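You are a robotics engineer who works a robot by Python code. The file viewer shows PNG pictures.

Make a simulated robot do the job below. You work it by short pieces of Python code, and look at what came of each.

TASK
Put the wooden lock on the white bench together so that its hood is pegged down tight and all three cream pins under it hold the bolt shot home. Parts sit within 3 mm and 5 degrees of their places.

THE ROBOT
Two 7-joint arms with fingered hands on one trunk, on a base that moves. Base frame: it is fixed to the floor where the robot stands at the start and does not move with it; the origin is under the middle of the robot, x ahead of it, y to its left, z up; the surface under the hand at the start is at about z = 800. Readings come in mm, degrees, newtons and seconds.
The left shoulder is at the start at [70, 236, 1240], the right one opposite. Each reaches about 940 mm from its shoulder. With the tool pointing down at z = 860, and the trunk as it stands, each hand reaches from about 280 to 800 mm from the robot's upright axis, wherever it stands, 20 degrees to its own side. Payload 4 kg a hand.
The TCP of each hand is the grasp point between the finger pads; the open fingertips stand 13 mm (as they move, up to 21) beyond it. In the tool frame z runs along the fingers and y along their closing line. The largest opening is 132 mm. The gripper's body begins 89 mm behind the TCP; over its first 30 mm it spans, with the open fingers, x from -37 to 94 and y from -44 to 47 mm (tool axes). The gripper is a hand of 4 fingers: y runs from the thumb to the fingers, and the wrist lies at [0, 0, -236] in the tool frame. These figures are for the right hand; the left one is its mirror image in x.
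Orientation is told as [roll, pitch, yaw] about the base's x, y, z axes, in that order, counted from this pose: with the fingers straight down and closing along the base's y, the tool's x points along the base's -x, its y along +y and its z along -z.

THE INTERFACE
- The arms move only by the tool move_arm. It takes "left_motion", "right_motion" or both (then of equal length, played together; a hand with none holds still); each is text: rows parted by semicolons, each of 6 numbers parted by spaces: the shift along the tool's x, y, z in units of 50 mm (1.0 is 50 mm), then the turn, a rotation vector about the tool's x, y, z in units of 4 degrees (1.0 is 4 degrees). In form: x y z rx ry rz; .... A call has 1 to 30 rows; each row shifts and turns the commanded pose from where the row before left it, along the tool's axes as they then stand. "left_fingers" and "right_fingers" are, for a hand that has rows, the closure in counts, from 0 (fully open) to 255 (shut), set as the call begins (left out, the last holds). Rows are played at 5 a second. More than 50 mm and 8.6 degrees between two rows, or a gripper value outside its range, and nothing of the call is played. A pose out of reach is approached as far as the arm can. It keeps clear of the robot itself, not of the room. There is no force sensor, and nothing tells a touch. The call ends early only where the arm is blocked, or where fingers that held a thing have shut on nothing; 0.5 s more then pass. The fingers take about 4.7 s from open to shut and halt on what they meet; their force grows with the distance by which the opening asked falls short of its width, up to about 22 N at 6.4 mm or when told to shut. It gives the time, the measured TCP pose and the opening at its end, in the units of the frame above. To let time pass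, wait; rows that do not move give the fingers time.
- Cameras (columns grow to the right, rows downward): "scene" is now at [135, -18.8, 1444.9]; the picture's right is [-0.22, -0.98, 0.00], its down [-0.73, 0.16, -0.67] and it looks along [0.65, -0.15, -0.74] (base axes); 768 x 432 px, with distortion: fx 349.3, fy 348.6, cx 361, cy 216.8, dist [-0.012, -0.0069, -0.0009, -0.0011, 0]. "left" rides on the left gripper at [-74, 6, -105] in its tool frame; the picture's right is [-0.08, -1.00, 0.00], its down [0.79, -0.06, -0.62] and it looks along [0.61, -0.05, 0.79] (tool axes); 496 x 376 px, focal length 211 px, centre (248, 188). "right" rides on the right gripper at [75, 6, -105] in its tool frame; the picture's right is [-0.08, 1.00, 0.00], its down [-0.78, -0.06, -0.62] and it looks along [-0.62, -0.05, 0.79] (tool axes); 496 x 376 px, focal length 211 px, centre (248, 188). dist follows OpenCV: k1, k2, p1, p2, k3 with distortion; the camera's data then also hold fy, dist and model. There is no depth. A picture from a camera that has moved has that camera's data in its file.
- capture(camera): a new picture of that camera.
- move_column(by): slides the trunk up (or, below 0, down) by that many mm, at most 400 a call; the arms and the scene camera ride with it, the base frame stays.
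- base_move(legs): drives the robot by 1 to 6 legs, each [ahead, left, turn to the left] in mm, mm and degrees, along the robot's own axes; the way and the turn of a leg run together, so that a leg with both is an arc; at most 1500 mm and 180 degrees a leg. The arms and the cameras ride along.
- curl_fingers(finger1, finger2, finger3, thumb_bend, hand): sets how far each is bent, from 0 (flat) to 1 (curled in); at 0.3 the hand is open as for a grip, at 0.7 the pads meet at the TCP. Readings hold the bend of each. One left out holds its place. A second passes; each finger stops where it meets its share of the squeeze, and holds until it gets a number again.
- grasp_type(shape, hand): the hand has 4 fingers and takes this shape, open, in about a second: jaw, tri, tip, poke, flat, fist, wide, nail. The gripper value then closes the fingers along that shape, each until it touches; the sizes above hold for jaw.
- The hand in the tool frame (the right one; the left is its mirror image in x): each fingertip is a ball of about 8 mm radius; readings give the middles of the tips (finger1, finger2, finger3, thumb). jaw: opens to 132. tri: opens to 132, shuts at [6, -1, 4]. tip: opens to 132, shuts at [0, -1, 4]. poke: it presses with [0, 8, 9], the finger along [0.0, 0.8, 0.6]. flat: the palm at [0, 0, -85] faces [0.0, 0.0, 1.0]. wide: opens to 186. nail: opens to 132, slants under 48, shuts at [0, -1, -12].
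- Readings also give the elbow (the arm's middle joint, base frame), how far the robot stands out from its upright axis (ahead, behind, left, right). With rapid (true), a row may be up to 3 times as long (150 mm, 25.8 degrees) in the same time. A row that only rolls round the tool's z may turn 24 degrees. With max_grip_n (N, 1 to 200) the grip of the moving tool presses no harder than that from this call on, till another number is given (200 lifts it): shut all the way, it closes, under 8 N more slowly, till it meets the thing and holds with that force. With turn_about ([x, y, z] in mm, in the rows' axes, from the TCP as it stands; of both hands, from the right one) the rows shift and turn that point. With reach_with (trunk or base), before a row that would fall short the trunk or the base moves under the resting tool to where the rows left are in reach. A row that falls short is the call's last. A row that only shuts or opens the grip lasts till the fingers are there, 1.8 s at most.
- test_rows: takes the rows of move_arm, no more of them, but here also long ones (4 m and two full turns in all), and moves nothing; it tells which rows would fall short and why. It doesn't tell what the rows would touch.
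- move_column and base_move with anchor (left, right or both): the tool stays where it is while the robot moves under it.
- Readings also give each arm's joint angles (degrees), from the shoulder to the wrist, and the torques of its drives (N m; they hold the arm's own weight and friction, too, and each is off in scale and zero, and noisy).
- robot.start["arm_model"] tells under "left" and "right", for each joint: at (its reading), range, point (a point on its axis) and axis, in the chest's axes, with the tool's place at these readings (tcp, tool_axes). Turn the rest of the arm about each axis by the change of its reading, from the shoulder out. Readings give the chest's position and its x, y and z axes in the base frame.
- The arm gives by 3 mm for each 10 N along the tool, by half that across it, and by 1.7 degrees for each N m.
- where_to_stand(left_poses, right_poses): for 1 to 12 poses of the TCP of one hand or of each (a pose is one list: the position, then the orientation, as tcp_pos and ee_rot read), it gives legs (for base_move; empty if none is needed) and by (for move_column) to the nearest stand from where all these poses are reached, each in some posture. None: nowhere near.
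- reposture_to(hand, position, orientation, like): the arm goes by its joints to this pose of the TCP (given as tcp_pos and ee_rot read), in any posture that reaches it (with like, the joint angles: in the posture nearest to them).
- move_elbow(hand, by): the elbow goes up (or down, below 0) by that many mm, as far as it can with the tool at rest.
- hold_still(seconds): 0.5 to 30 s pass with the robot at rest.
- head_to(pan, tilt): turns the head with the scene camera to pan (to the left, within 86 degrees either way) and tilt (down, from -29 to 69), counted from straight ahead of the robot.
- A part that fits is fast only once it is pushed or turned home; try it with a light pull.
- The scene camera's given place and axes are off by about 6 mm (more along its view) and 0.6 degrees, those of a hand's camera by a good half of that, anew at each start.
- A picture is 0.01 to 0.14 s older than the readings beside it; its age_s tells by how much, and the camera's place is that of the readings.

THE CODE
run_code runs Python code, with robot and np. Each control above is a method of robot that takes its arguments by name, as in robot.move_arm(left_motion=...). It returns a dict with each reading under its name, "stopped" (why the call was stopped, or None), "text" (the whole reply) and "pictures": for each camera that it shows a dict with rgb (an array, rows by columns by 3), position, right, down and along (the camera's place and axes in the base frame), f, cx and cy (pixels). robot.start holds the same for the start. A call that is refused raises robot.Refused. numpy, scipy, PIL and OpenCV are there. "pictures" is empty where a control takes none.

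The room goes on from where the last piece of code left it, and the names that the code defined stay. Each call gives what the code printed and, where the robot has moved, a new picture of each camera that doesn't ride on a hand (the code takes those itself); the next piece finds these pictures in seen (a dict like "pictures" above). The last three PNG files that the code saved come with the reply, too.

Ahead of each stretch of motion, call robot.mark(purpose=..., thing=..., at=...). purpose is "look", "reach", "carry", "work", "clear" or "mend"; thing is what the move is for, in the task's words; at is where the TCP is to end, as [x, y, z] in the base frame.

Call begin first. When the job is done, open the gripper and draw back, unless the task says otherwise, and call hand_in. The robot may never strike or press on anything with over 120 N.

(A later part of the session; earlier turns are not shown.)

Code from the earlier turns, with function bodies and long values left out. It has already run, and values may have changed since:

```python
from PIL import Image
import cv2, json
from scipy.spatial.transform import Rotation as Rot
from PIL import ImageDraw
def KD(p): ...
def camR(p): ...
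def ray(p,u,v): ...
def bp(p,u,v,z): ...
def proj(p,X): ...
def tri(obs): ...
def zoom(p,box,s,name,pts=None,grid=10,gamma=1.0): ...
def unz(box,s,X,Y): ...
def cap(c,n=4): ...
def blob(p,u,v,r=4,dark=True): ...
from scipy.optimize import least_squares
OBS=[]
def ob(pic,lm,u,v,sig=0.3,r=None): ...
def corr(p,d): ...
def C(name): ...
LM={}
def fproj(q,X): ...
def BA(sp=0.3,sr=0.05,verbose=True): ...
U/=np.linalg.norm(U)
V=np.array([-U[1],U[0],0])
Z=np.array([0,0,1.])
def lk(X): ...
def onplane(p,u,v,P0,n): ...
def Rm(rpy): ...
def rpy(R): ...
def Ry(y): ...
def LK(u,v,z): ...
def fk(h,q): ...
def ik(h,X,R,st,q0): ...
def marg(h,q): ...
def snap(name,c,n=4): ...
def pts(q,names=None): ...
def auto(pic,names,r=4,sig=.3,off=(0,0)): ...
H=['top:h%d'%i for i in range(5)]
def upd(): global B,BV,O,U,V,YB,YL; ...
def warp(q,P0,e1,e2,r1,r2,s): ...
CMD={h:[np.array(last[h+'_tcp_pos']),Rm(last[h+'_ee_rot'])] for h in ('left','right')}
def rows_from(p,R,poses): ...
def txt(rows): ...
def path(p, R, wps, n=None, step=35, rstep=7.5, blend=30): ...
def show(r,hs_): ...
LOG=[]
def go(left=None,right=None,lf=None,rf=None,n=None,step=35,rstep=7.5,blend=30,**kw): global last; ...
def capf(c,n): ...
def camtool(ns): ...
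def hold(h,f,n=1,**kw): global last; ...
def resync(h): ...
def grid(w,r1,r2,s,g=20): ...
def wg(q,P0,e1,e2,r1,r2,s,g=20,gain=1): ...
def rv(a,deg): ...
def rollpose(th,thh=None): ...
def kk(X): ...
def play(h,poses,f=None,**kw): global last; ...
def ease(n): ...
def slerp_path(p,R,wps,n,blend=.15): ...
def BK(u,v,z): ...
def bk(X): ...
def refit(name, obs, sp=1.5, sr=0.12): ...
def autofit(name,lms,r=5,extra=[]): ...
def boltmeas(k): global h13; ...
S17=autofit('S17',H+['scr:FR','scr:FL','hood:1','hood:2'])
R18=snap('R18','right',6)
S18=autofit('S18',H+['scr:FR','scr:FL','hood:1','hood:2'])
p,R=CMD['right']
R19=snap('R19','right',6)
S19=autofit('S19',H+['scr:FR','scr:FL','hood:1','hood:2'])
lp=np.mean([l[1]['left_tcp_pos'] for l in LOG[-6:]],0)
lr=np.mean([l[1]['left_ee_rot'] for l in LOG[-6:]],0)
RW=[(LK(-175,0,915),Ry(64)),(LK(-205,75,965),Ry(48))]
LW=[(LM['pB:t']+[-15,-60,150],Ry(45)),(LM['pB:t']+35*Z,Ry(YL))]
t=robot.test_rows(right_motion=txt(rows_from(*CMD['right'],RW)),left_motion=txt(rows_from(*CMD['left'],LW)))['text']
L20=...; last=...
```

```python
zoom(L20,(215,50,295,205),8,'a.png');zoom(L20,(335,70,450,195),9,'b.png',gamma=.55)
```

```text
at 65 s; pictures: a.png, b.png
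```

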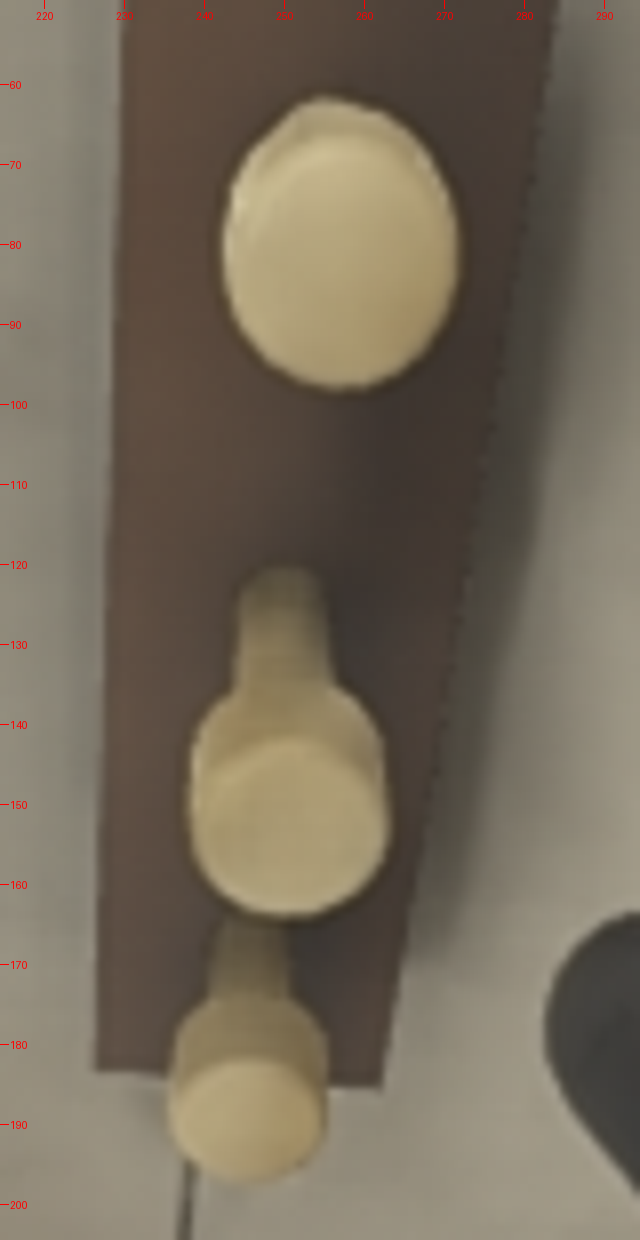

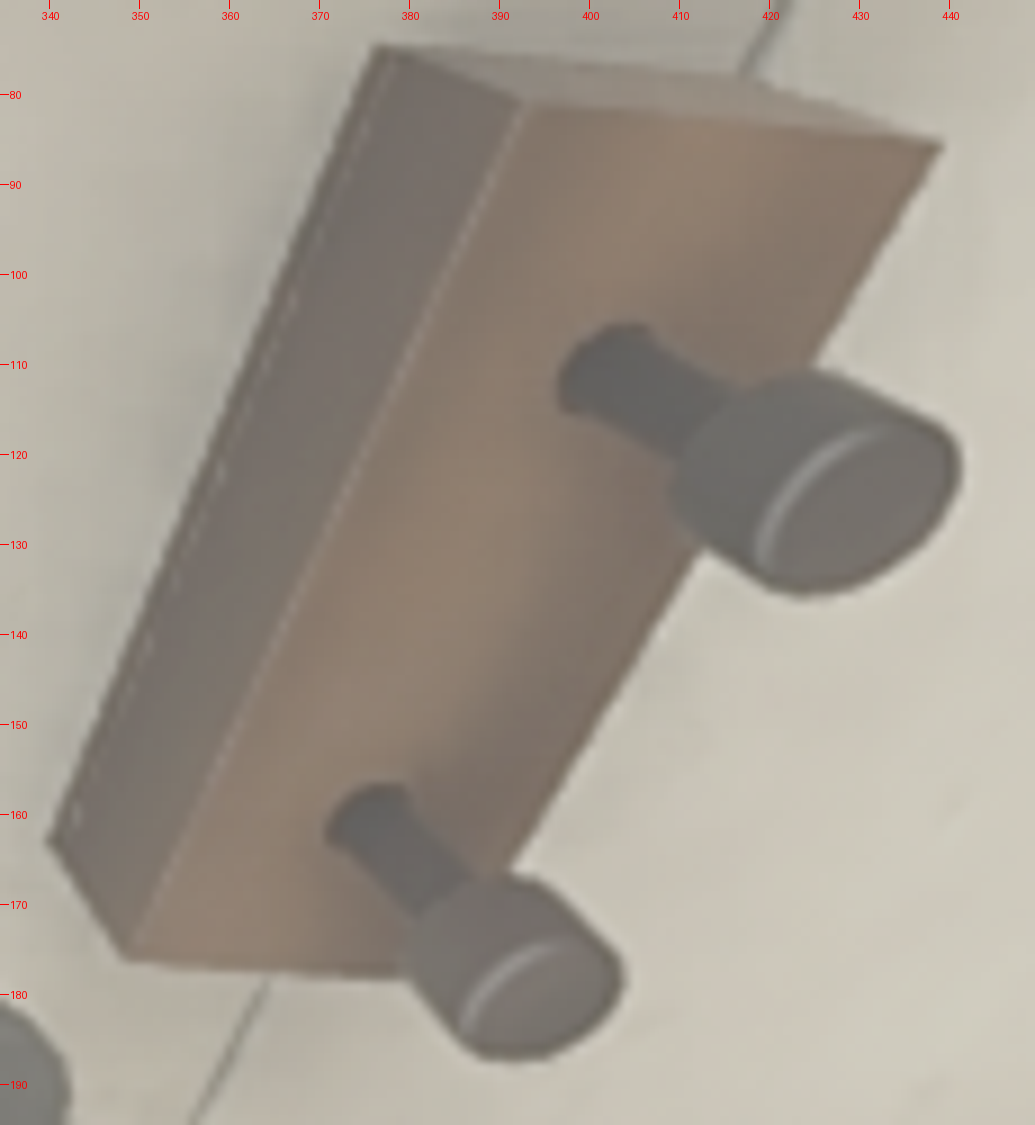

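```python
OBS[:]=[o for o in OBS if not(o[0]=='R16' and o[1]=='scr:FR')]
for n,uv in [('pC:t',(257.3,82)),('pB:t',(250.6,152.8)),('pA:t',(245.2,189.4)),('g:2',(429.5,125.8)),('g:1',(394.5,180.6)),('rack:pg1',(392.8,80.7))]: ob('L20',n,*uv,.4)
auto('L20',['scr:FL'],5);ob('L20','scr:FR',258,305,.6)
auto('R20',H[:4],5,off=(1,0));auto('R20',['scr:FR','hood:1'],7);auto('R20',['scr:FL'],3,.5,off=(1,0))
auto('S20',H+['scr:FR','scr:FL','hood:1','hood:2'],5)
for n,a,b,c in [('rack:a',(226.2,183.2),(158.3,358.8),(136.5,45.2)),('rack:b',(262.2,185.5),(166.8,337.5),(137,17.3))]:
    ob('L20',n,*a,.5);ob('S1',n,*b,.7);ob('L1',n,*c,.6)
ob('L20','rack:c',230.7,32.3,.6);ob('S1','rack:c',85.2,356.7,.7)
BA(.9,.1,False);upd()
for n in ['pA:t','pB:t','pC:t','g:1','g:2','rack:a','rack:b','rack:c','tab:s1','hood:1']: print(n,lk(LM[n]))
def outline(q,T,a,secs,N=48):
    # silhouettes of coaxial sections (depth0,r0,depth1,r1) below top centre T along a
    e1=np.cross(a,V);e1/=np.linalg.norm(e1);e2=np.cross(a,e1);t=np.linspace(0,2*np.pi,N,endpoint=False);c=np.outer(np.cos(t),e1)+np.outer(np.sin(t),e2);out=[]
    for d0,r0,d1,r1 in secs:
        uv=fproj(q,np.r_[T+a*d0+r0*c,T+a*d1+r1*c]).astype(np.float32);out.append(cv2.convexHull(uv)[:,0])
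    return out
def over(q,box,s,polys=[],pts_=[],gamma=1):
    rgb=(255*(q['rgb']/255.)**gamma).astype(np.uint8);box=tuple(int(b) for b in box)
    im=Image.fromarray(rgb).crop(box).resize(((box[2]-box[0])*s,(box[3]-box[1])*s),Image.BICUBIC);d=ImageDraw.Draw(im)
    f=lambda u,v:(float((u-box[0]+.5)*s),float((v-box[1]+.5)*s))
    for P_ in polys: d.line([f(*x) for x in list(P_)+[P_[0]]],fill=(255,0,0))
    for u,v in pts_:
        X,Y=f(u,v);d.line([(X-4,Y),(X+4,Y)],fill=(0,255,255));d.line([(X,Y-4),(X,Y+4)],fill=(0,255,255))
    for x in range((box[0]//10+1)*10,box[2],10): d.text((f(x,0)[0]-8,2),str(x),fill=(0,255,0))
    for y in range((box[1]//10+1)*10,box[3],10): d.text((2,f(0,y)[1]-5),str(y),fill=(0,255,0))
    return im
def side(ims,name):
    W=sum(i.width for i in ims);Hh=max(i.height for i in ims);o=Image.new('RGB',(W,Hh));x=0
    for i in ims:o.paste(i,(x,0));x+=i.width
    o.save(name)
L20=C('L20');S1=C('S1');ims=[]
for q,box,s in [(L20,(215,50,295,205),6),(S1,(75,325,160,360),12)]:
    ims.append(over(q,box,s,sum([outline(q,LM[n],-Z,[(0,9,14,9),(14,5,LM[n][2]-LM['rack:a'][2],5)]) for n in ['pA:t','pB:t','pC:t']],[])))
side(ims,'a.png')
print('cam',lk(L20['position']),'cmd',lk(CMD['left'][0]),'read',lk(last['left_tcp_pos']))
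print([lk(bp(L20,*uv,z)) for uv,z in [((198.7,170),905.8),((297.5,177.5),907.5)]]);camtool(['L20'])
```

```text
scene [-1.71 -3.9  -0.9  -0.56 -0.18  0.24] +- [1.43 1.78 1.68 0.13 0.11 0.1 ]
right [ 1.6   1.46  0.55  0.29 -0.2   0.61] +- [0.63 1.19 1.46 0.1  0.09 0.1 ]
left [-1.49 -0.48  4.37 -0.26  0.34 -0.11] +- [0.94 1.27 1.64 0.12 0.12 0.1 ]
R20 rms 1.90 [-0.56 -0.29  0.11  0.06 -0.01  0.08] [('scr:FR', array([ 5.34, -4.64]))]
O [639.  -65.5 935.3] YL 69.05 YB 161.61 [array([-62.9,  -0. ]), array([-31.9,   0.1]), array([-0.1, -0. ]), array([32. ,  0.1]), array([62.8, -0. ])]
pA:t [264.2  90.1 864.1]
pB:t [308.9  89.7 877.8]
pC:t [354.   89.7 871.2]
g:1 [283.7 -39.9 863.2]
g:2 [333.7 -39.8 863.2]
rack:a [242.6 109.2 828.6]
rack:b [242.5  69.8 828.6]
rack:c [375.4 109.  828.6]
tab:s1 [-288.4   67.7  801.2]
hood:1 [-167.4   77.4  827.5]
cam [ 382.3   98.6 1011.8] cmd [309.7  90.3 910.9] read [309.2  92.5 910.8]
[array([310. , 121.5, 905.8]), array([310.6,  61.6, 907.5])]
L20 [ -75.3     4.56 -104.35] [-95.64  38.02   3.38] [ 0.02 -0.3  -0.46 -0.02  0.04  0.01]
at 65 s; pictures: a.png
```

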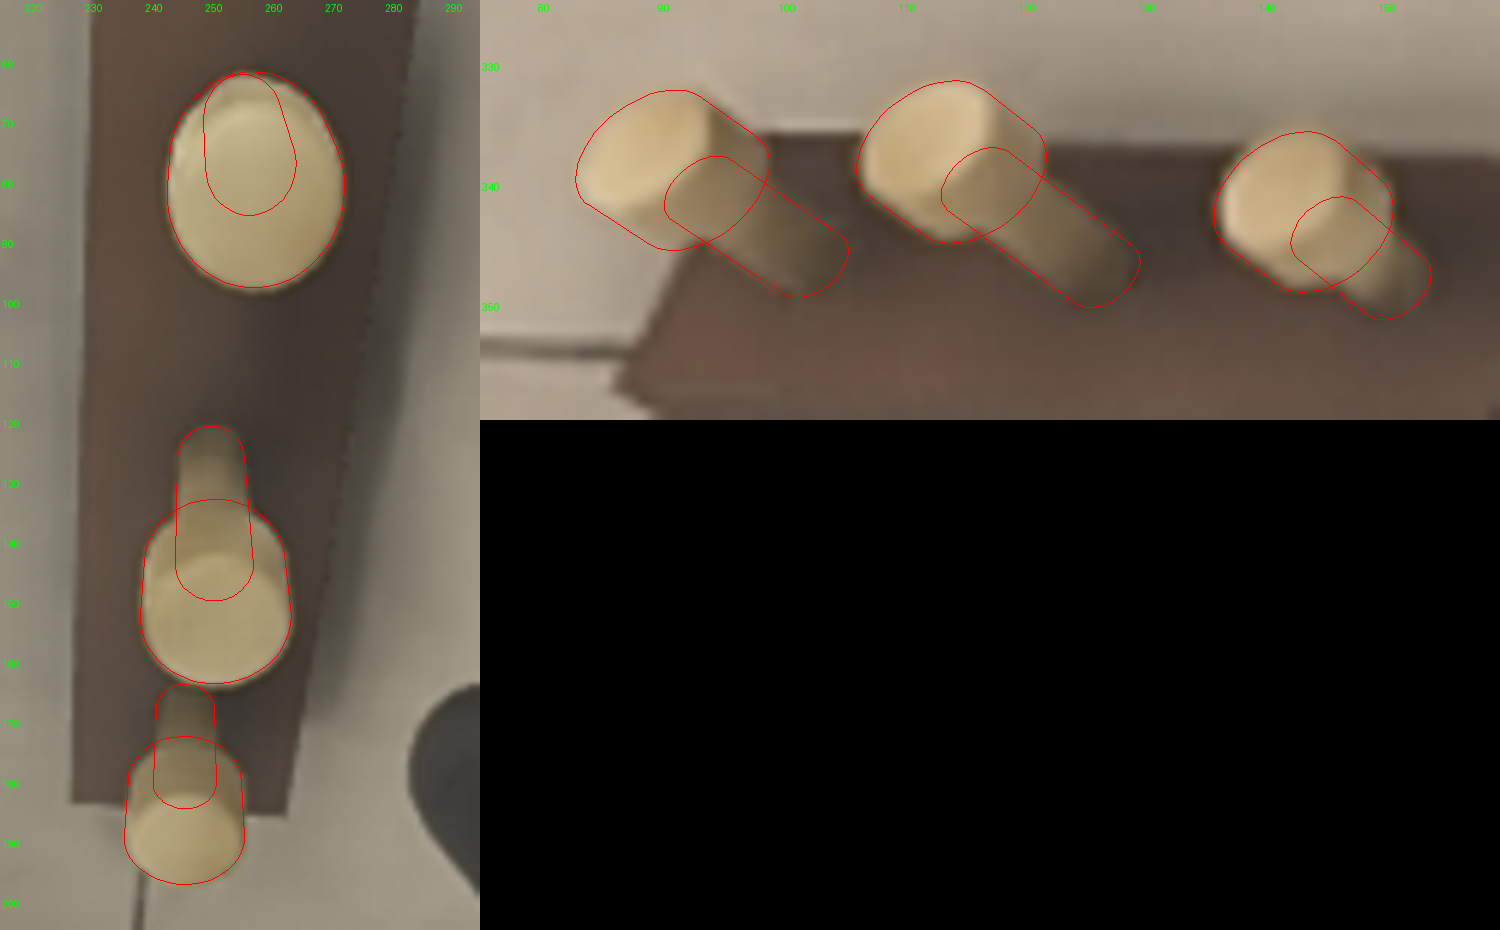

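```python
ob('R20','scr:FR',261,194.7,.5)
p,R=CMD['left'];go(left=[(p-1.3*U-2.6*V-35.2*Z,R)],lf=198,n=5)
L21=snap('L21','left',4)
hold('left',234,max_grip_n=5)
L22=snap('L22','left',4)
side([over(L21,(190,100,310,230),6),over(L22,(190,100,310,230),6)],'a.png')
```

```text
t 66.1 stopped None chest [171.9, -29.9, 1239.4]
left tcp [666.2, 253.1, 874.6] [0.0, -0.2, 69.1] cmd [667.4 253.8 875.7] [ 0.   0.  69.1] gap 29.4 q [111.9, 58.7, -128.5, 113.6, -67.7, 2.3, -52.3]
t 67.6 stopped None chest [171.9, -30.1, 1239.4]
left tcp [665.8, 252.7, 874.9] [-0.1, -0.2, 69.1] cmd [667.4 253.8 875.7] [ 0.   0.  69.1] gap 17.1 q [111.9, 58.8, -128.4, 113.8, -67.8, 2.3, -52.2]
[[-23.1, 92.7, -3.5], [-0.2, 15.6, 4.2], [22.3, 92.3, -4.9], [0.5, -17.6, 3.2]]
at 68 s; pictures: scene, a.png
```

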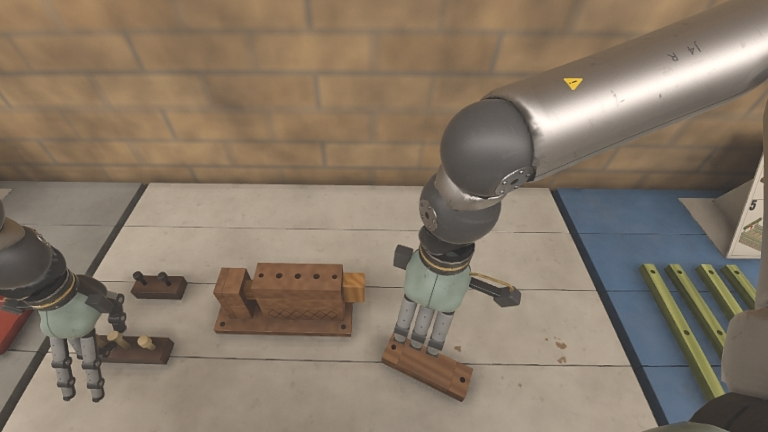

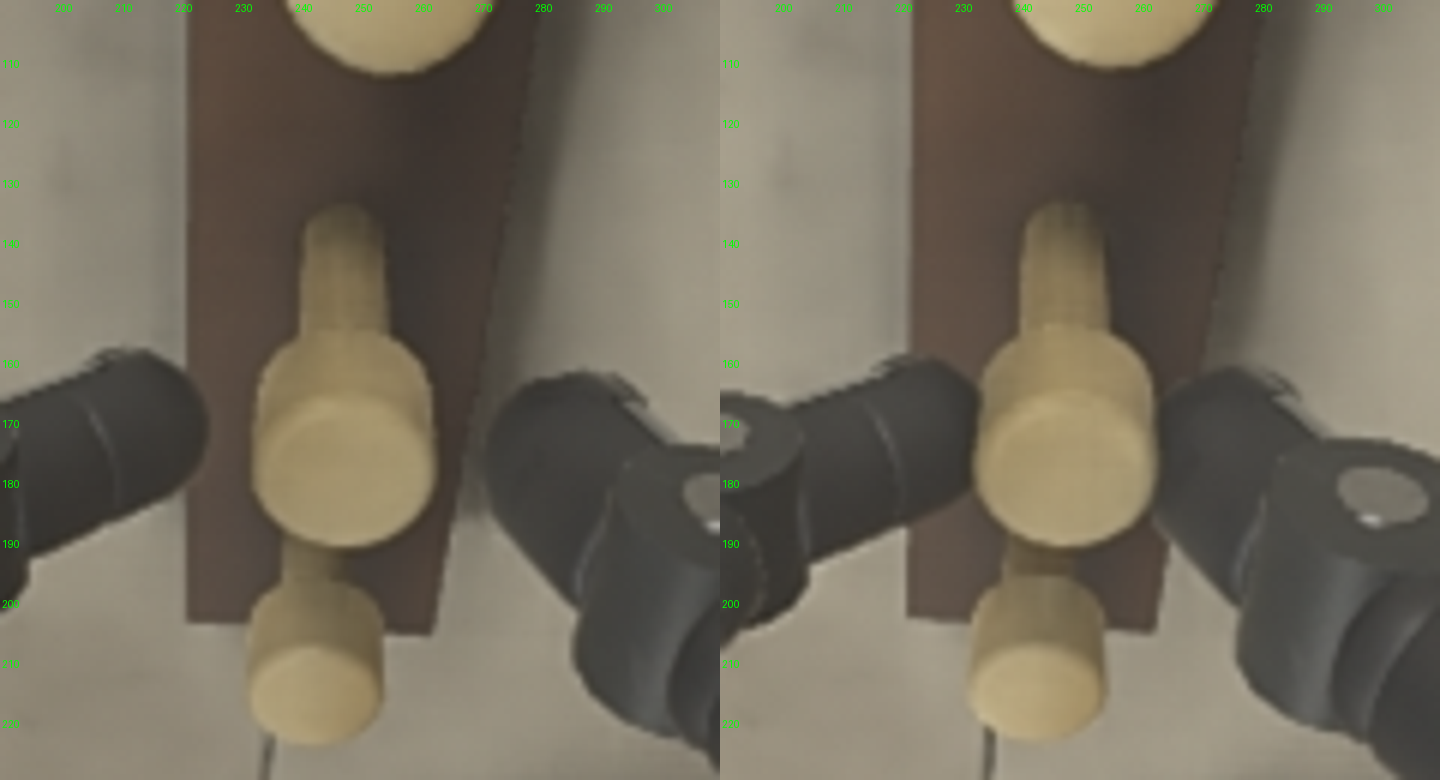

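```python
def carry(h,wps,lift=34,step=26):
    p,R=CMD[h];n=int(np.ceil(lift/8))
    ps=[(p+Z*lift*t,R) for t in np.cumsum(np.r_[.5,np.ones(n-1)])/(n-.5)]
    play(h,ps+path(ps[-1][0],R,wps,None,step,7,45))
robot.mark(purpose='carry',thing='long cream pin',at=[float(v) for v in LK(32,0,951)])
RL=Ry(YL)
carry('left',[(LK(300,85,975),RL),(LK(170,40,1022),RL),(LK(32,-1,1018),RL)])
def three(k,lms=H):
    Lk=snap('L%d'%k,'left',6);Rk=snap('R%d'%k,'right',8);Sk=snap('S%d'%k,'scene',2);return Lk,Rk,Sk
L23,R23,S23=three(23)
side([over(L23,(190,40,310,230),5,[],pts(L23,H)),over(R23,(220,260,310,335),8,[],pts(R23,H))],'a.png');over(S23,(200,170,350,300),7,[],pts(S23,H)).save('b.png')
```

```text
t 72.3 stopped None chest [173.7, -31.5, 1240.7]
left tcp [648.9, -36.3, 1018.3] [0.0, 0.2, 69.1] cmd [ 651.3  -36.  1018. ] [ 0.  0. 69.] gap 16.2 q [121.8, 17.5, -113.3, 108.2, -68.1, 24.5, -14.6]
[[-23.2, 89.8, -2.3], [0.3, 14.9, 4.5], [22.6, 88.8, -2.4], [1.3, -15.9, 3.2]]
at 72 s; pictures: scene, a.png, b.png
```

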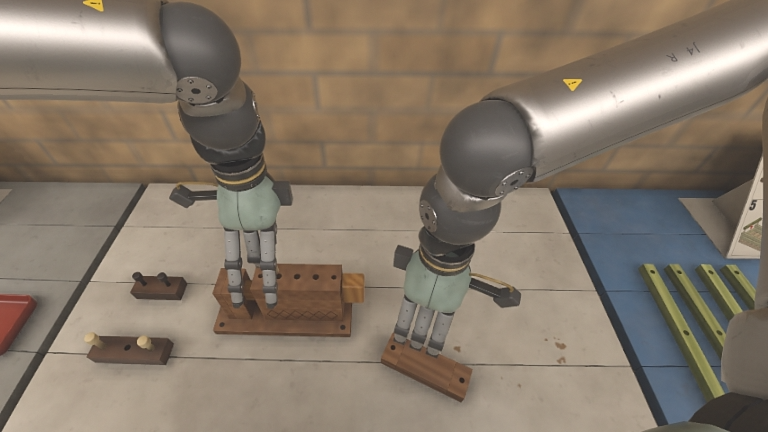

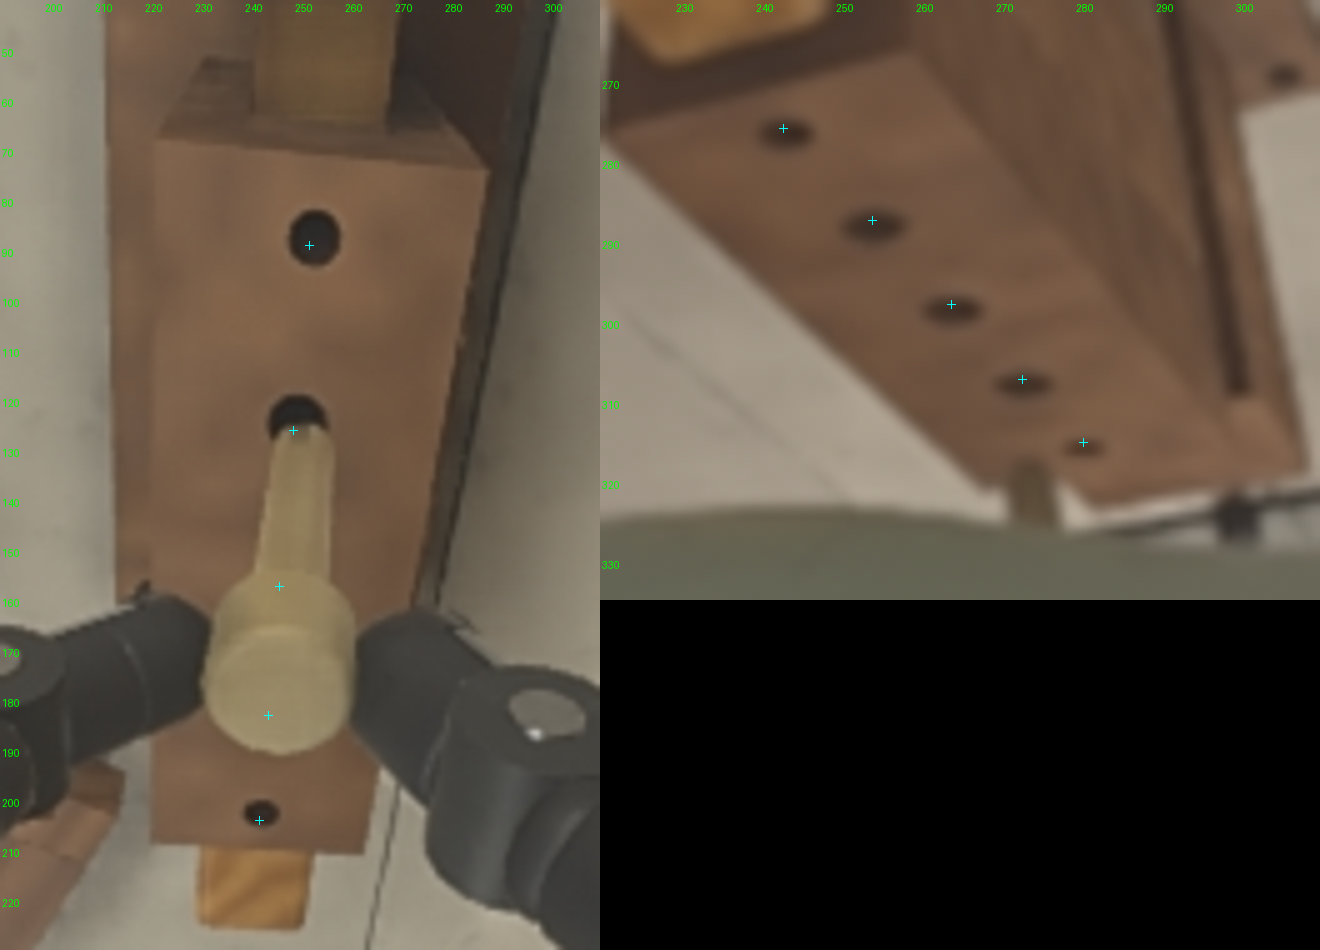

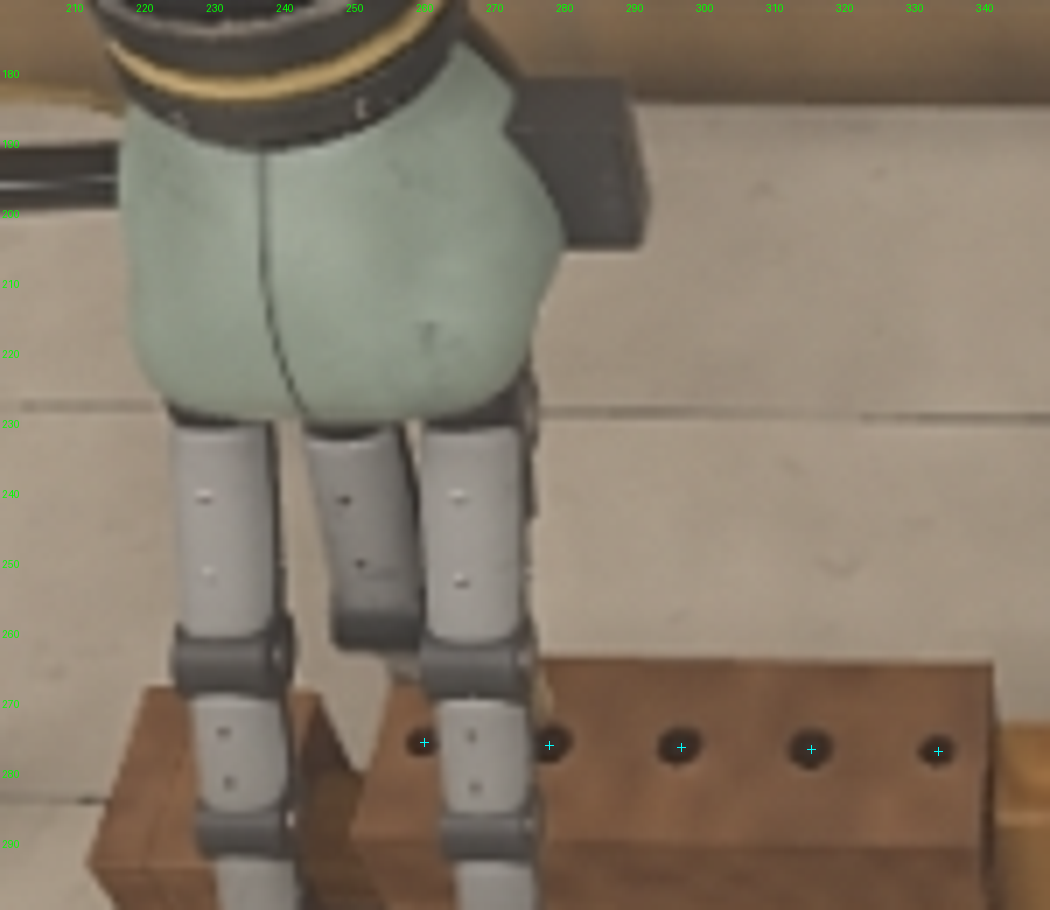

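```python
from scipy.ndimage import map_coordinates, gaussian_filter
def sil_pts(q,T,a,secs,vmax=999,ds=1.0):
    polys=outline(q,T,a,secs);out=[]
    for i,P_ in enumerate(polys):
        c=P_.mean(0);Pc=np.r_[P_,P_[:1]];s=np.r_[0,np.cumsum(np.linalg.norm(np.diff(Pc,axis=0),axis=1))]
        for t in np.arange(0,s[-1],ds):
            j=min(np.searchsorted(s,t,'right')-1,len(P_)-1);d=Pc[j+1]-Pc[j];l=np.linalg.norm(d)
            if l<1e-6: continue
            x=Pc[j]+d*(t-s[j])/l;n=np.array([d[1],-d[0]])/l
            if n@(x-c)<0:n=-n
            if x[1]>vmax or any(cv2.pointPolygonTest(Q,(float(x[0]+n[0]*.5),float(x[1]+n[1]*.5)),True)>0 for k,Q in enumerate(polys) if k!=i): continue
            out.append((i,x,n))
    return out
def find_edges(q,sp_,w):
    t=np.arange(-w-1,w+1.01,.1);res=[];im=q['rgb'].astype(float)
    if '_sp' not in q:
        from scipy.ndimage import spline_filter
        q['_sp']=[spline_filter(im[...,c]) for c in range(3)]
    for i,x,n in sp_:
        xy=x+np.outer(t,n);pr=np.array([map_coordinates(q['_sp'][c],[xy[:,1],xy[:,0]],order=3,prefilter=False) for c in range(3)])
        g=np.linalg.norm(pr[:,10:]-pr[:,:-10],axis=0);tt=t[5:-5];k=np.argmax(g*np.exp(-.5*(tt/w)**2*.5))
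        if 2<k<len(g)-3 and g[k]>5: res.append((i,x+tt[k]*n,min(g[k]/20,1)))
    return res
def axis(a,b): d=-Z+np.tan(np.radians(a))*U+np.tan(np.radians(b))*V; return d/np.linalg.norm(d)
def pinsecs(L): return [(0,9,14,9),(14,5,L-5,5),(L-5,5,L,2.8)]
def fitpin(cams,x0,sig,secf=pinsecs,ws=(3,2,1.5,1)):
    x=np.array(x0,float)
    for w in ws:
        E=[find_edges(q,sil_pts(q,LK(*x[:3]),axis(*x[3:5]),secf(x[5]),vm),w) for q,vm in cams]
        def f(y):
            r=[]
            for (q,vm),e in zip(cams,E):
                po=outline(q,LK(*y[:3]),axis(*y[3:5]),secf(y[5]))
                r+=[wt*cv2.pointPolygonTest(po[i],(float(p[0]),float(p[1])),True)/.5 for i,p,wt in e]
            return np.r_[r,(y-x0)/sig]
        def jac(y):
            f0=f(y);return np.array([(f(y+.05*e)-f0)/.05 for e in np.eye(6)]).T
        s=least_squares(f,x,jac,loss='soft_l1',max_nfev=15);x=s.x
    sd=np.sqrt(np.diag(np.linalg.inv(s.jac.T@s.jac)));tip=lk(LK(*x[:3])+axis(*x[3:5])*x[5])
    with np.printoptions(precision=2): print('top',x[:3],'tilt',x[3:5],'L %.1f'%x[5],'sd',sd,'tip',tip,'n',[len(e) for e in E],'rms %.2f'%(.5*np.sqrt(np.mean(s.fun**2))))
    return x,tip
def hole(q,X,r,w=2.5):
    # centre of a round hole in a level face, by its rim
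    X=X.copy()
    for w_ in (w,1.5,1):
        e=find_edges(q,sil_pts(q,X,-Z,[(0,r,0,r)],ds=.7),w_);P_=np.array([bp(q,*p,X[2]) for i,p,wt in e])[:,:2]
        s=least_squares(lambda y:np.r_[np.linalg.norm(P_-y[:2],axis=1)-y[2],(y[2]-r)*.5],np.r_[X[:2],r],loss='soft_l1',f_scale=.2);X[:2]=s.x[:2]
    return tuple(proj(q,X)[0]),s.x[2]
HR=dict(zip(H,[4.6,5.6,5.6,5.6,4.6]))
def holefit(name,ns,extra=[]):
    q=C(name);o=[hole(q,LM[n],HR.get(n,4.6)) for n in ns];print('radii',np.round([r for _,r in o],2).tolist())
    return refit(name,[(LM[n],*uv) for n,(uv,r) in zip(ns,o)]+extra)
L23=holefit('L23',[H[4],H[0]],[(LM['top:FR'],219.2,207.7),(LM['top:BR'],262.3,210.5)]);R23=holefit('R23',H+['hood:1'])
x,tip=fitpin([(L23,999),(R23,323)],[32,1.5,1020,0,-2.5,72],np.array([3,3,1.5,3,3,4]))
def showpin(x,qs,secf=pinsecs,name='a.png',g=1):
    ims=[]
    for q,s,m in qs:
        po=outline(q,LK(*x[:3]),axis(*x[3:5]),secf(x[5]));a=np.vstack(po);lo=a.min(0)-m;hi=np.minimum(a.max(0)+m,[768,345 if q['rgb'].shape[0]<400 else 432])
        ims.append(over(q,(*lo,*hi),s,po,pts(q,H),g))
    side(ims,name)
showpin(x,[(L23,9,16),(R23,12,20)])
```

```text
radii [4.27, 4.16]
L23 refit [-0.67, 1.43, -0.91, -0.07, 0.05, -0.1] rms 0.33
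radii [4.11, 5.03, 5.07, 4.96, 4.21, 4.26]
R23 refit [-0.17, -0.87, -0.22, 0.04, -0.01, 0.01] rms 0.04
top [  31.61    2.76 1018.28] tilt [ 2.12 -3.26] L 70.3 sd [0.34 0.05 0.4  0.36 0.08 0.48] tip [ 34.21  -1.25 948.1 ] n [189, 20] rms 0.21
at 72 s; pictures: a.png
```

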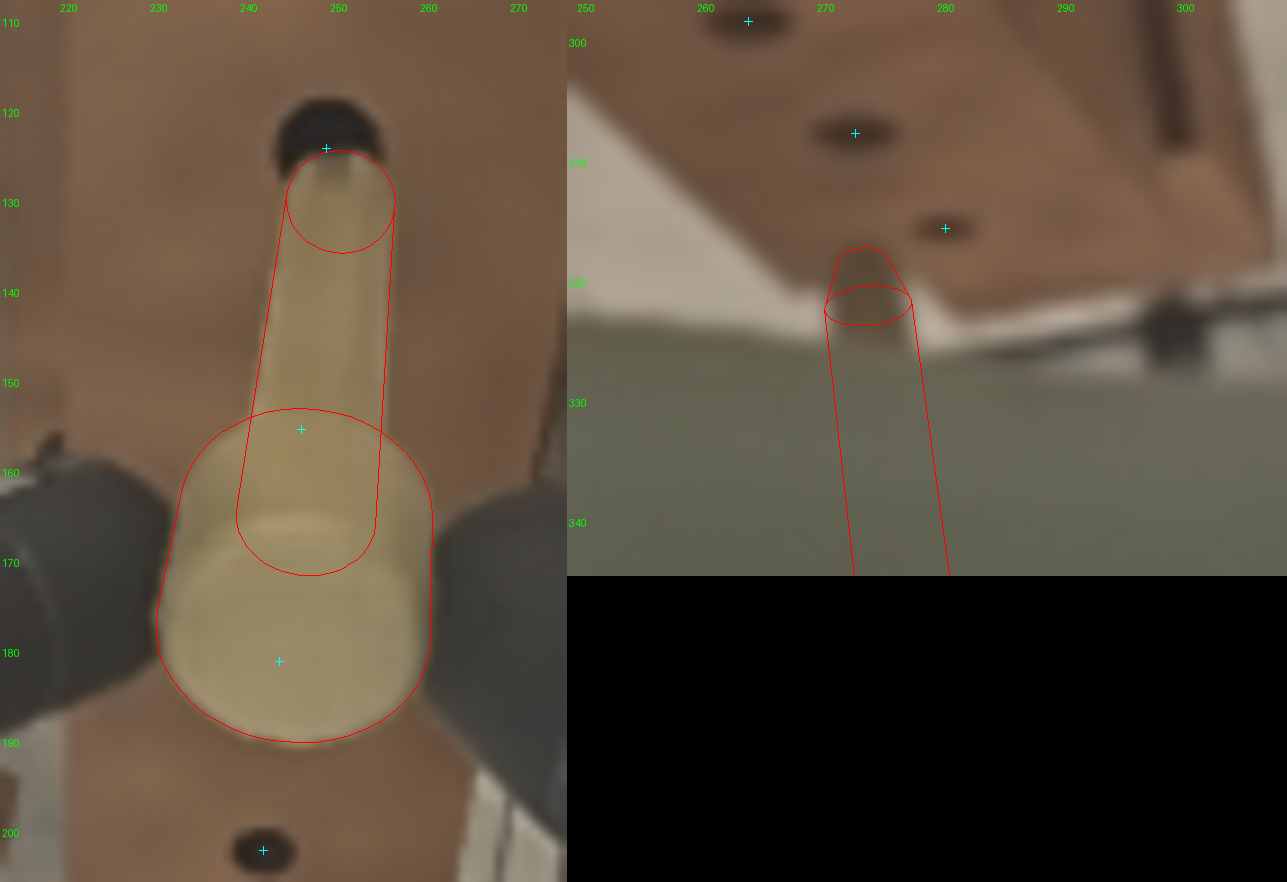

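```python
def aligned(h,tilt,tip,goal):
    a=axis(*tilt);ax=np.cross(a,-Z);Q=Rot.from_rotvec(ax).as_matrix();p,R=CMD[h]
    return LK(*goal)+Q@(p-LK(*tip)),Q@R
print(lk(L23['position']),lk(CMD['left'][0]))
go(left=[aligned('left',(1.2,-3.26),tip,(32,0,938.5))],n=3)
L24,R24,S24=three(24)
def corner(q,n,w=3):
    g=cv2.cvtColor(q['rgb'],cv2.COLOR_RGB2GRAY);c=np.array([proj(q,LM[n])],np.float32)
    return (LM[n],*cv2.cornerSubPix(g,c,(w,w),(-1,-1),(3,30,.01))[0,0])
L24=holefit('L24',[H[4],H[0]]);R24=holefit('R24',[H[0],H[1],H[2],'hood:1'])
x,tip=fitpin([(L24,999),(R24,323)],[32,0,1010,0,0,71.5],np.array([3,3,.5,3,3,2]))
showpin(x,[(L24,9,16),(R24,12,20)])
```

```text
[ 104.6    7.7 1119. ] [  32.   -1. 1018.]
t 74.0 stopped None chest [173.7, -31.4, 1240.7]
left tcp [651.1, -36.4, 1007.1] [3.1, 1.3, 69.2] cmd [ 653.6  -37.7 1008.3] [ 3.3  1.2 69.1] gap 16.0 q [120.0, 16.9, -114.2, 105.0, -67.9, 27.0, -17.2]
radii [4.33, 4.2]
L24 refit [-0.43, -0.95, -0.58, 0.02, -0.01, -0.0] rms 0.02
radii [4.0, 5.12, 4.94, 4.25]
R24 refit [-0.04, -0.8, -0.29, 0.03, 0.0, 0.01] rms 0.04
top [  31.84    1.1  1008.25] tilt [-0.23 -0.2 ] L 73.1 sd [0.34 0.05 0.39 0.33 0.08 0.48] tip [ 31.55   0.85 935.18] n [188, 41] rms 0.25
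at 74 s; pictures: scene, a.png
```

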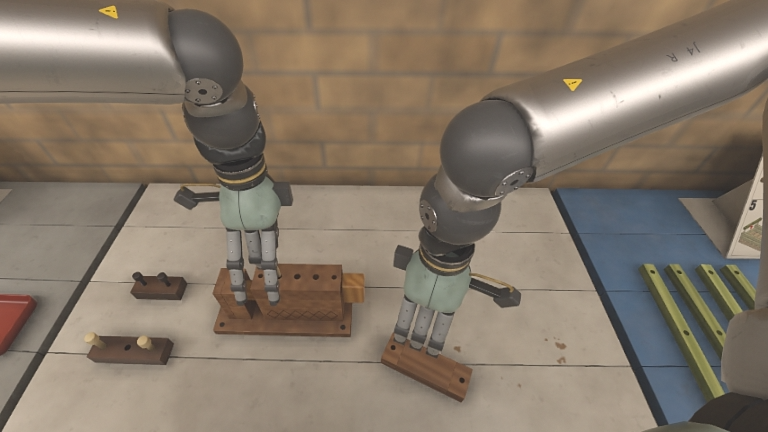

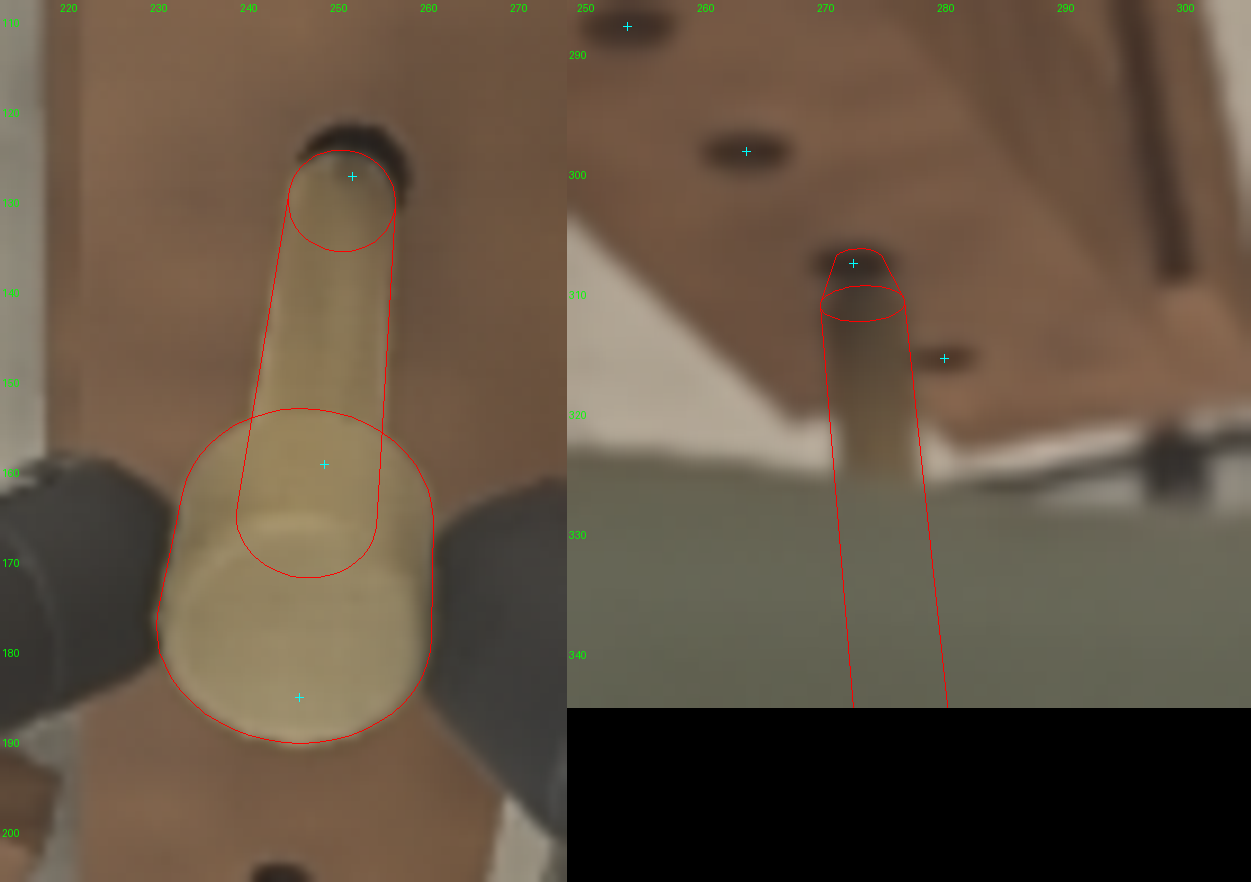

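```python
def inhand(q,ref,box=(232,150,260,192)):
    a=cv2.cvtColor(ref['rgb'],cv2.COLOR_RGB2GRAY)[box[1]:box[3],box[0]:box[2]].astype(np.float32)
    b=cv2.cvtColor(q['rgb'],cv2.COLOR_RGB2GRAY)[box[1]-12:box[3]+12,box[0]-12:box[2]+12].astype(np.float32)
    m=cv2.matchTemplate(cv2.resize(b,None,fx=4,fy=4),cv2.resize(a,None,fx=4,fy=4),cv2.TM_CCOEFF_NORMED);_,s,_,l=cv2.minMaxLoc(m)
    d=np.array(l)/4-12;print('shift in hand',d,round(s,2));return np.abs(d).max()
p,R=CMD['left'];play('left',[(p-.9*V-dz*Z,R) for dz in (1,3,6,10,14,18)])
L25=snap('L25','left',4)
if inhand(L25,L24)<1.6:
    p,R=CMD['left'];go(left=[(p-34*Z,R)],n=8)
L26,R26,S26=three(26);inhand(L26,L24)
side([over(L25,(205,110,290,215),5),over(L26,(205,110,290,215),5),over(R26,(240,275,310,335),9)],'a.png')
```

```text
t 75.5 stopped None chest [173.7, -31.6, 1240.7]
left tcp [652.8, -38.6, 990.8] [3.2, 1.3, 69.2] cmd [654.5 -38.  990.3] [ 3.3  1.2 69.1] gap 16.0 q [118.1, 16.4, -114.9, 104.6, -67.0, 25.2, -17.1]
[[-22.4, 83.1, 0.9], [0.3, 14.9, 4.5], [22.0, 83.2, 0.3], [1.3, -15.9, 3.2]]
shift in hand [0. 0.] 0.97
t 77.4 stopped None chest [173.7, -31.6, 1240.7]
left tcp [651.9, -38.8, 957.9] [3.2, 1.3, 69.2] cmd [654.5 -38.  956.3] [ 3.3  1.2 69.1] gap 16.5 q [114.5, 16.0, -116.3, 104.4, -65.3, 21.4, -17.0]
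shift in hand [1.  0.2] 0.89
at 77 s; pictures: scene, a.png
```

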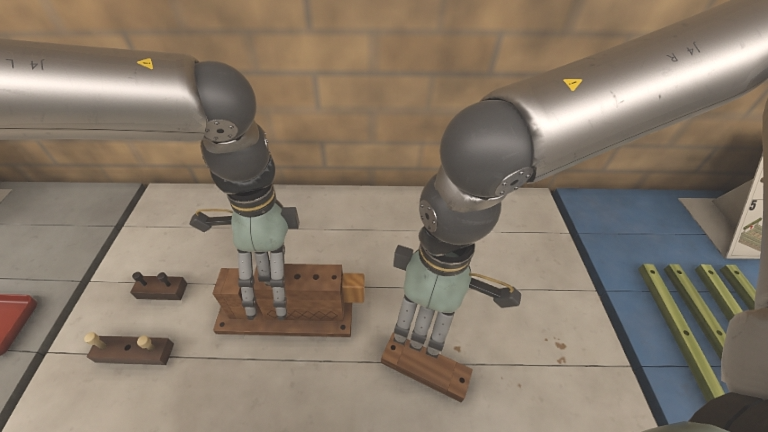

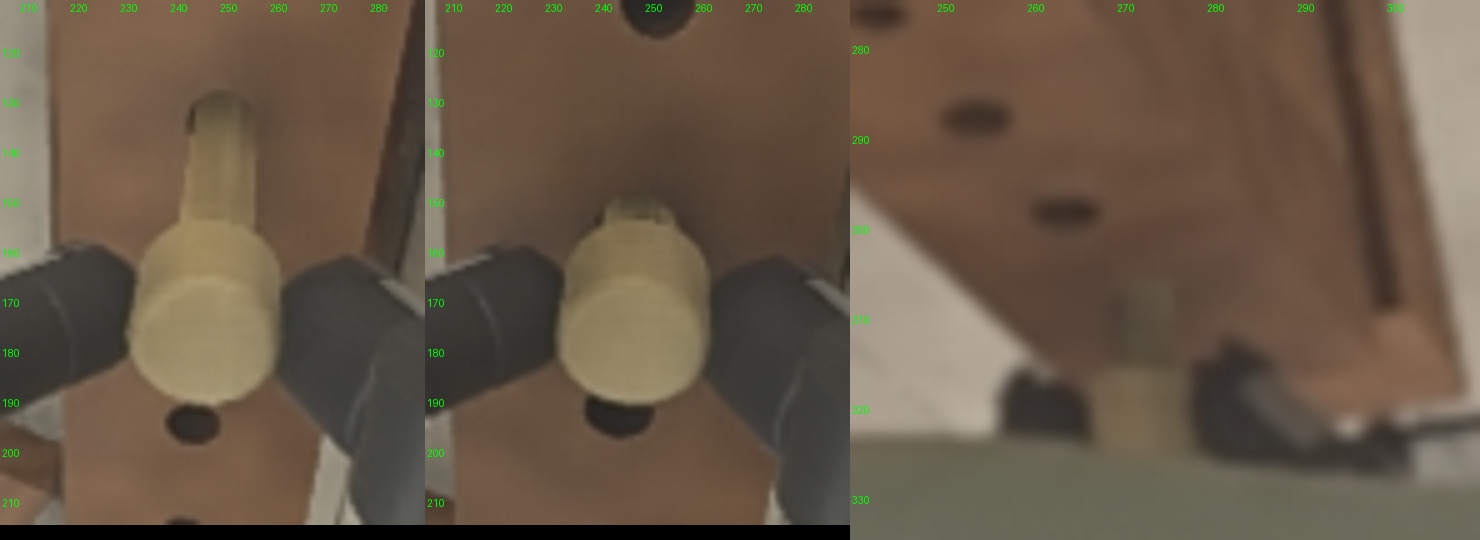

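```python
p,R=CMD['left'];go(left=[(p-4*Z,R)],n=2)
robot.mark(purpose='clear',thing='long cream pin',at=[float(v) for v in CMD['left'][0]])
hold('left',185)
L27,R27,S27=three(27);R27=holefit('R27',[H[0],H[1],'hood:1']);L27=holefit('L27',[H[4],H[1],H[0]])
headsecs=lambda L:[(0,9,14,9)]
x,tip=fitpin([(L27,999),(R27,323)],[32,0,949.5,0,0,14],np.array([.3,.3,5,.3,.3,1]),headsecs)
showpin(x,[(L27,9,25),(R27,12,20)],headsecs,g=.7)
```

```text
t 78.1 stopped None chest [173.8, -31.7, 1240.7]
left tcp [651.1, -39.2, 953.0] [3.2, 1.3, 69.2] cmd [654.5 -38.  952.3] [ 3.3  1.2 69.1] gap 16.5 q [114.1, 16.0, -116.5, 104.4, -65.1, 20.9, -16.9]
t 79.8 stopped None chest [173.7, -31.6, 1240.7]
left tcp [651.0, -39.2, 953.1] [3.2, 1.3, 69.2] cmd [654.5 -38.  952.3] [ 3.3  1.2 69.1] gap 36.9 q [114.1, 16.0, -116.5, 104.5, -65.1, 20.8, -16.9]
[[-23.2, 100.2, -11.3], [0.4, 25.7, 4.9], [23.0, 101.1, -11.4], [0.6, -26.8, 3.1]]
radii [3.92, 5.12, 4.26]
R27 refit [0.06, -0.78, -0.35, 0.02, 0.0, 0.02] rms 0.04
radii [4.37, 5.35, 4.21]
L27 refit [0.43, -0.68, -0.83, 0.0, -0.0, 0.01] rms 0.03
top [ 31.51   0.55 951.2 ] tilt [-1.54 -0.1 ] L 14.0 sd [0.25 0.06 0.15 1.32 0.28 1.  ] tip [ 31.14   0.52 937.21] n [109, 48] rms 0.40
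at 80 s; pictures: scene, a.png
```

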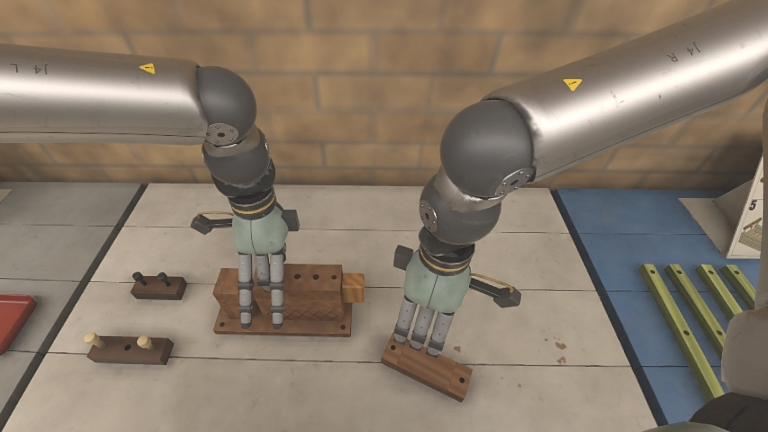

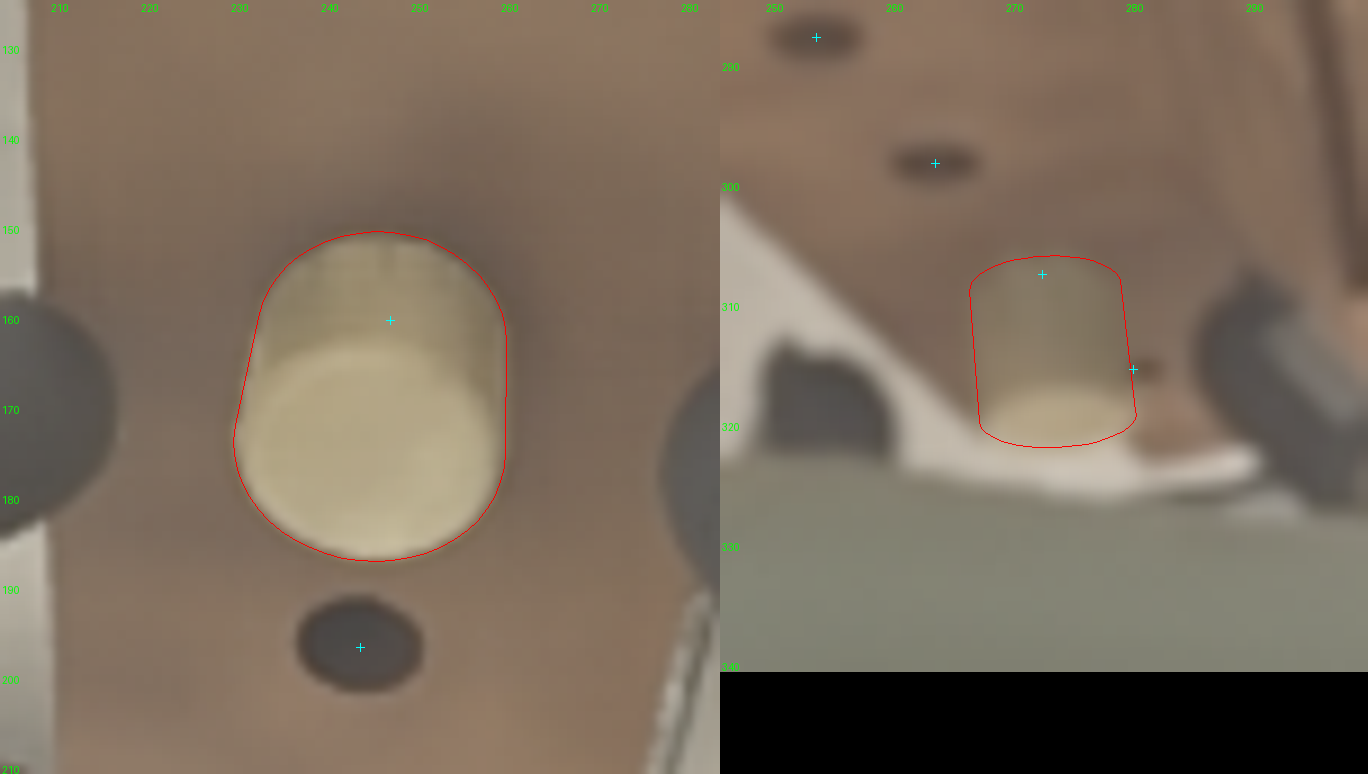

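```python
RG=Rm([2.8,0,YL])
def above(n,dz,off=(-.5,-2.2,-2.1)): a=lk(LM[n])+off;return LK(a[0],a[1],a[2]+dz)
robot.mark(purpose='reach',thing='short cream pin',at=[float(v) for v in above('pA:t',0)])
go(left=[(LK(36,-3,985),RG),(LK(170,55,975),RG),(above('pA:t',55),RG),(above('pA:t',20),RG)],lf=190,step=28)
L28=snap('L28','left',6);S28=snap('S28','scene',2)
# where the head's top centre sat in the left camera frame at the first (good) pinch
x21,_=fitpin([(C('L21'),999)],[*lk(LM['pB:t']),0,0,14],np.array([3,3,.3,.1,.1,1]),headsecs)
print('L21 cam->top',lk(LK(*x21[:3]))-lk(C('L21')['position']))
x,_=fitpin([(L28,999)],[*lk(LM['pA:t']),0,0,14],np.array([3,3,.3,.1,.1,1]),headsecs)
def camvec(q,x): return camR(q).T@(LK(*x[:3])-q['position'])
REFC=camvec(C('L21'),x21)
d=camR(L28)@(camvec(L28,x)-REFC);print('move needed',d@U,d@V,d[2])
showpin(x,[(L28,6,60)],headsecs);zoom(S28,(200,240,380,345),7,'b.png')
```

```text
t 83.9 stopped None chest [173.1, -31.4, 1239.2]
left tcp [647.7, 211.2, 881.5] [3.0, -0.1, 69.1] cmd [651.2 212.1 882. ] [ 2.8  0.  69. ] gap 33.2 q [112.9, 51.6, -129.2, 116.2, -67.3, 5.6, -43.5]
top [307.94  89.29 876.  ] tilt [-0.01 -0.01] L 14.0 sd [0.25 0.05 0.35 0.1  0.1  1.  ] tip [307.94  89.29 862.  ] n [111] rms 0.38
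L21 cam->top [ -72.3   -6.2 -100.5]
top [263.65  88.55 863.53] tilt [-0.01  0.  ] L 14.0 sd [0.27 0.05 0.46 0.1  0.1  1.  ] tip [263.64  88.55 849.53] n [99] rms 0.28
move needed 1.0647563859292133 -1.660953950610258 -19.459076587389603
at 84 s; pictures: scene, a.png, b.png
```

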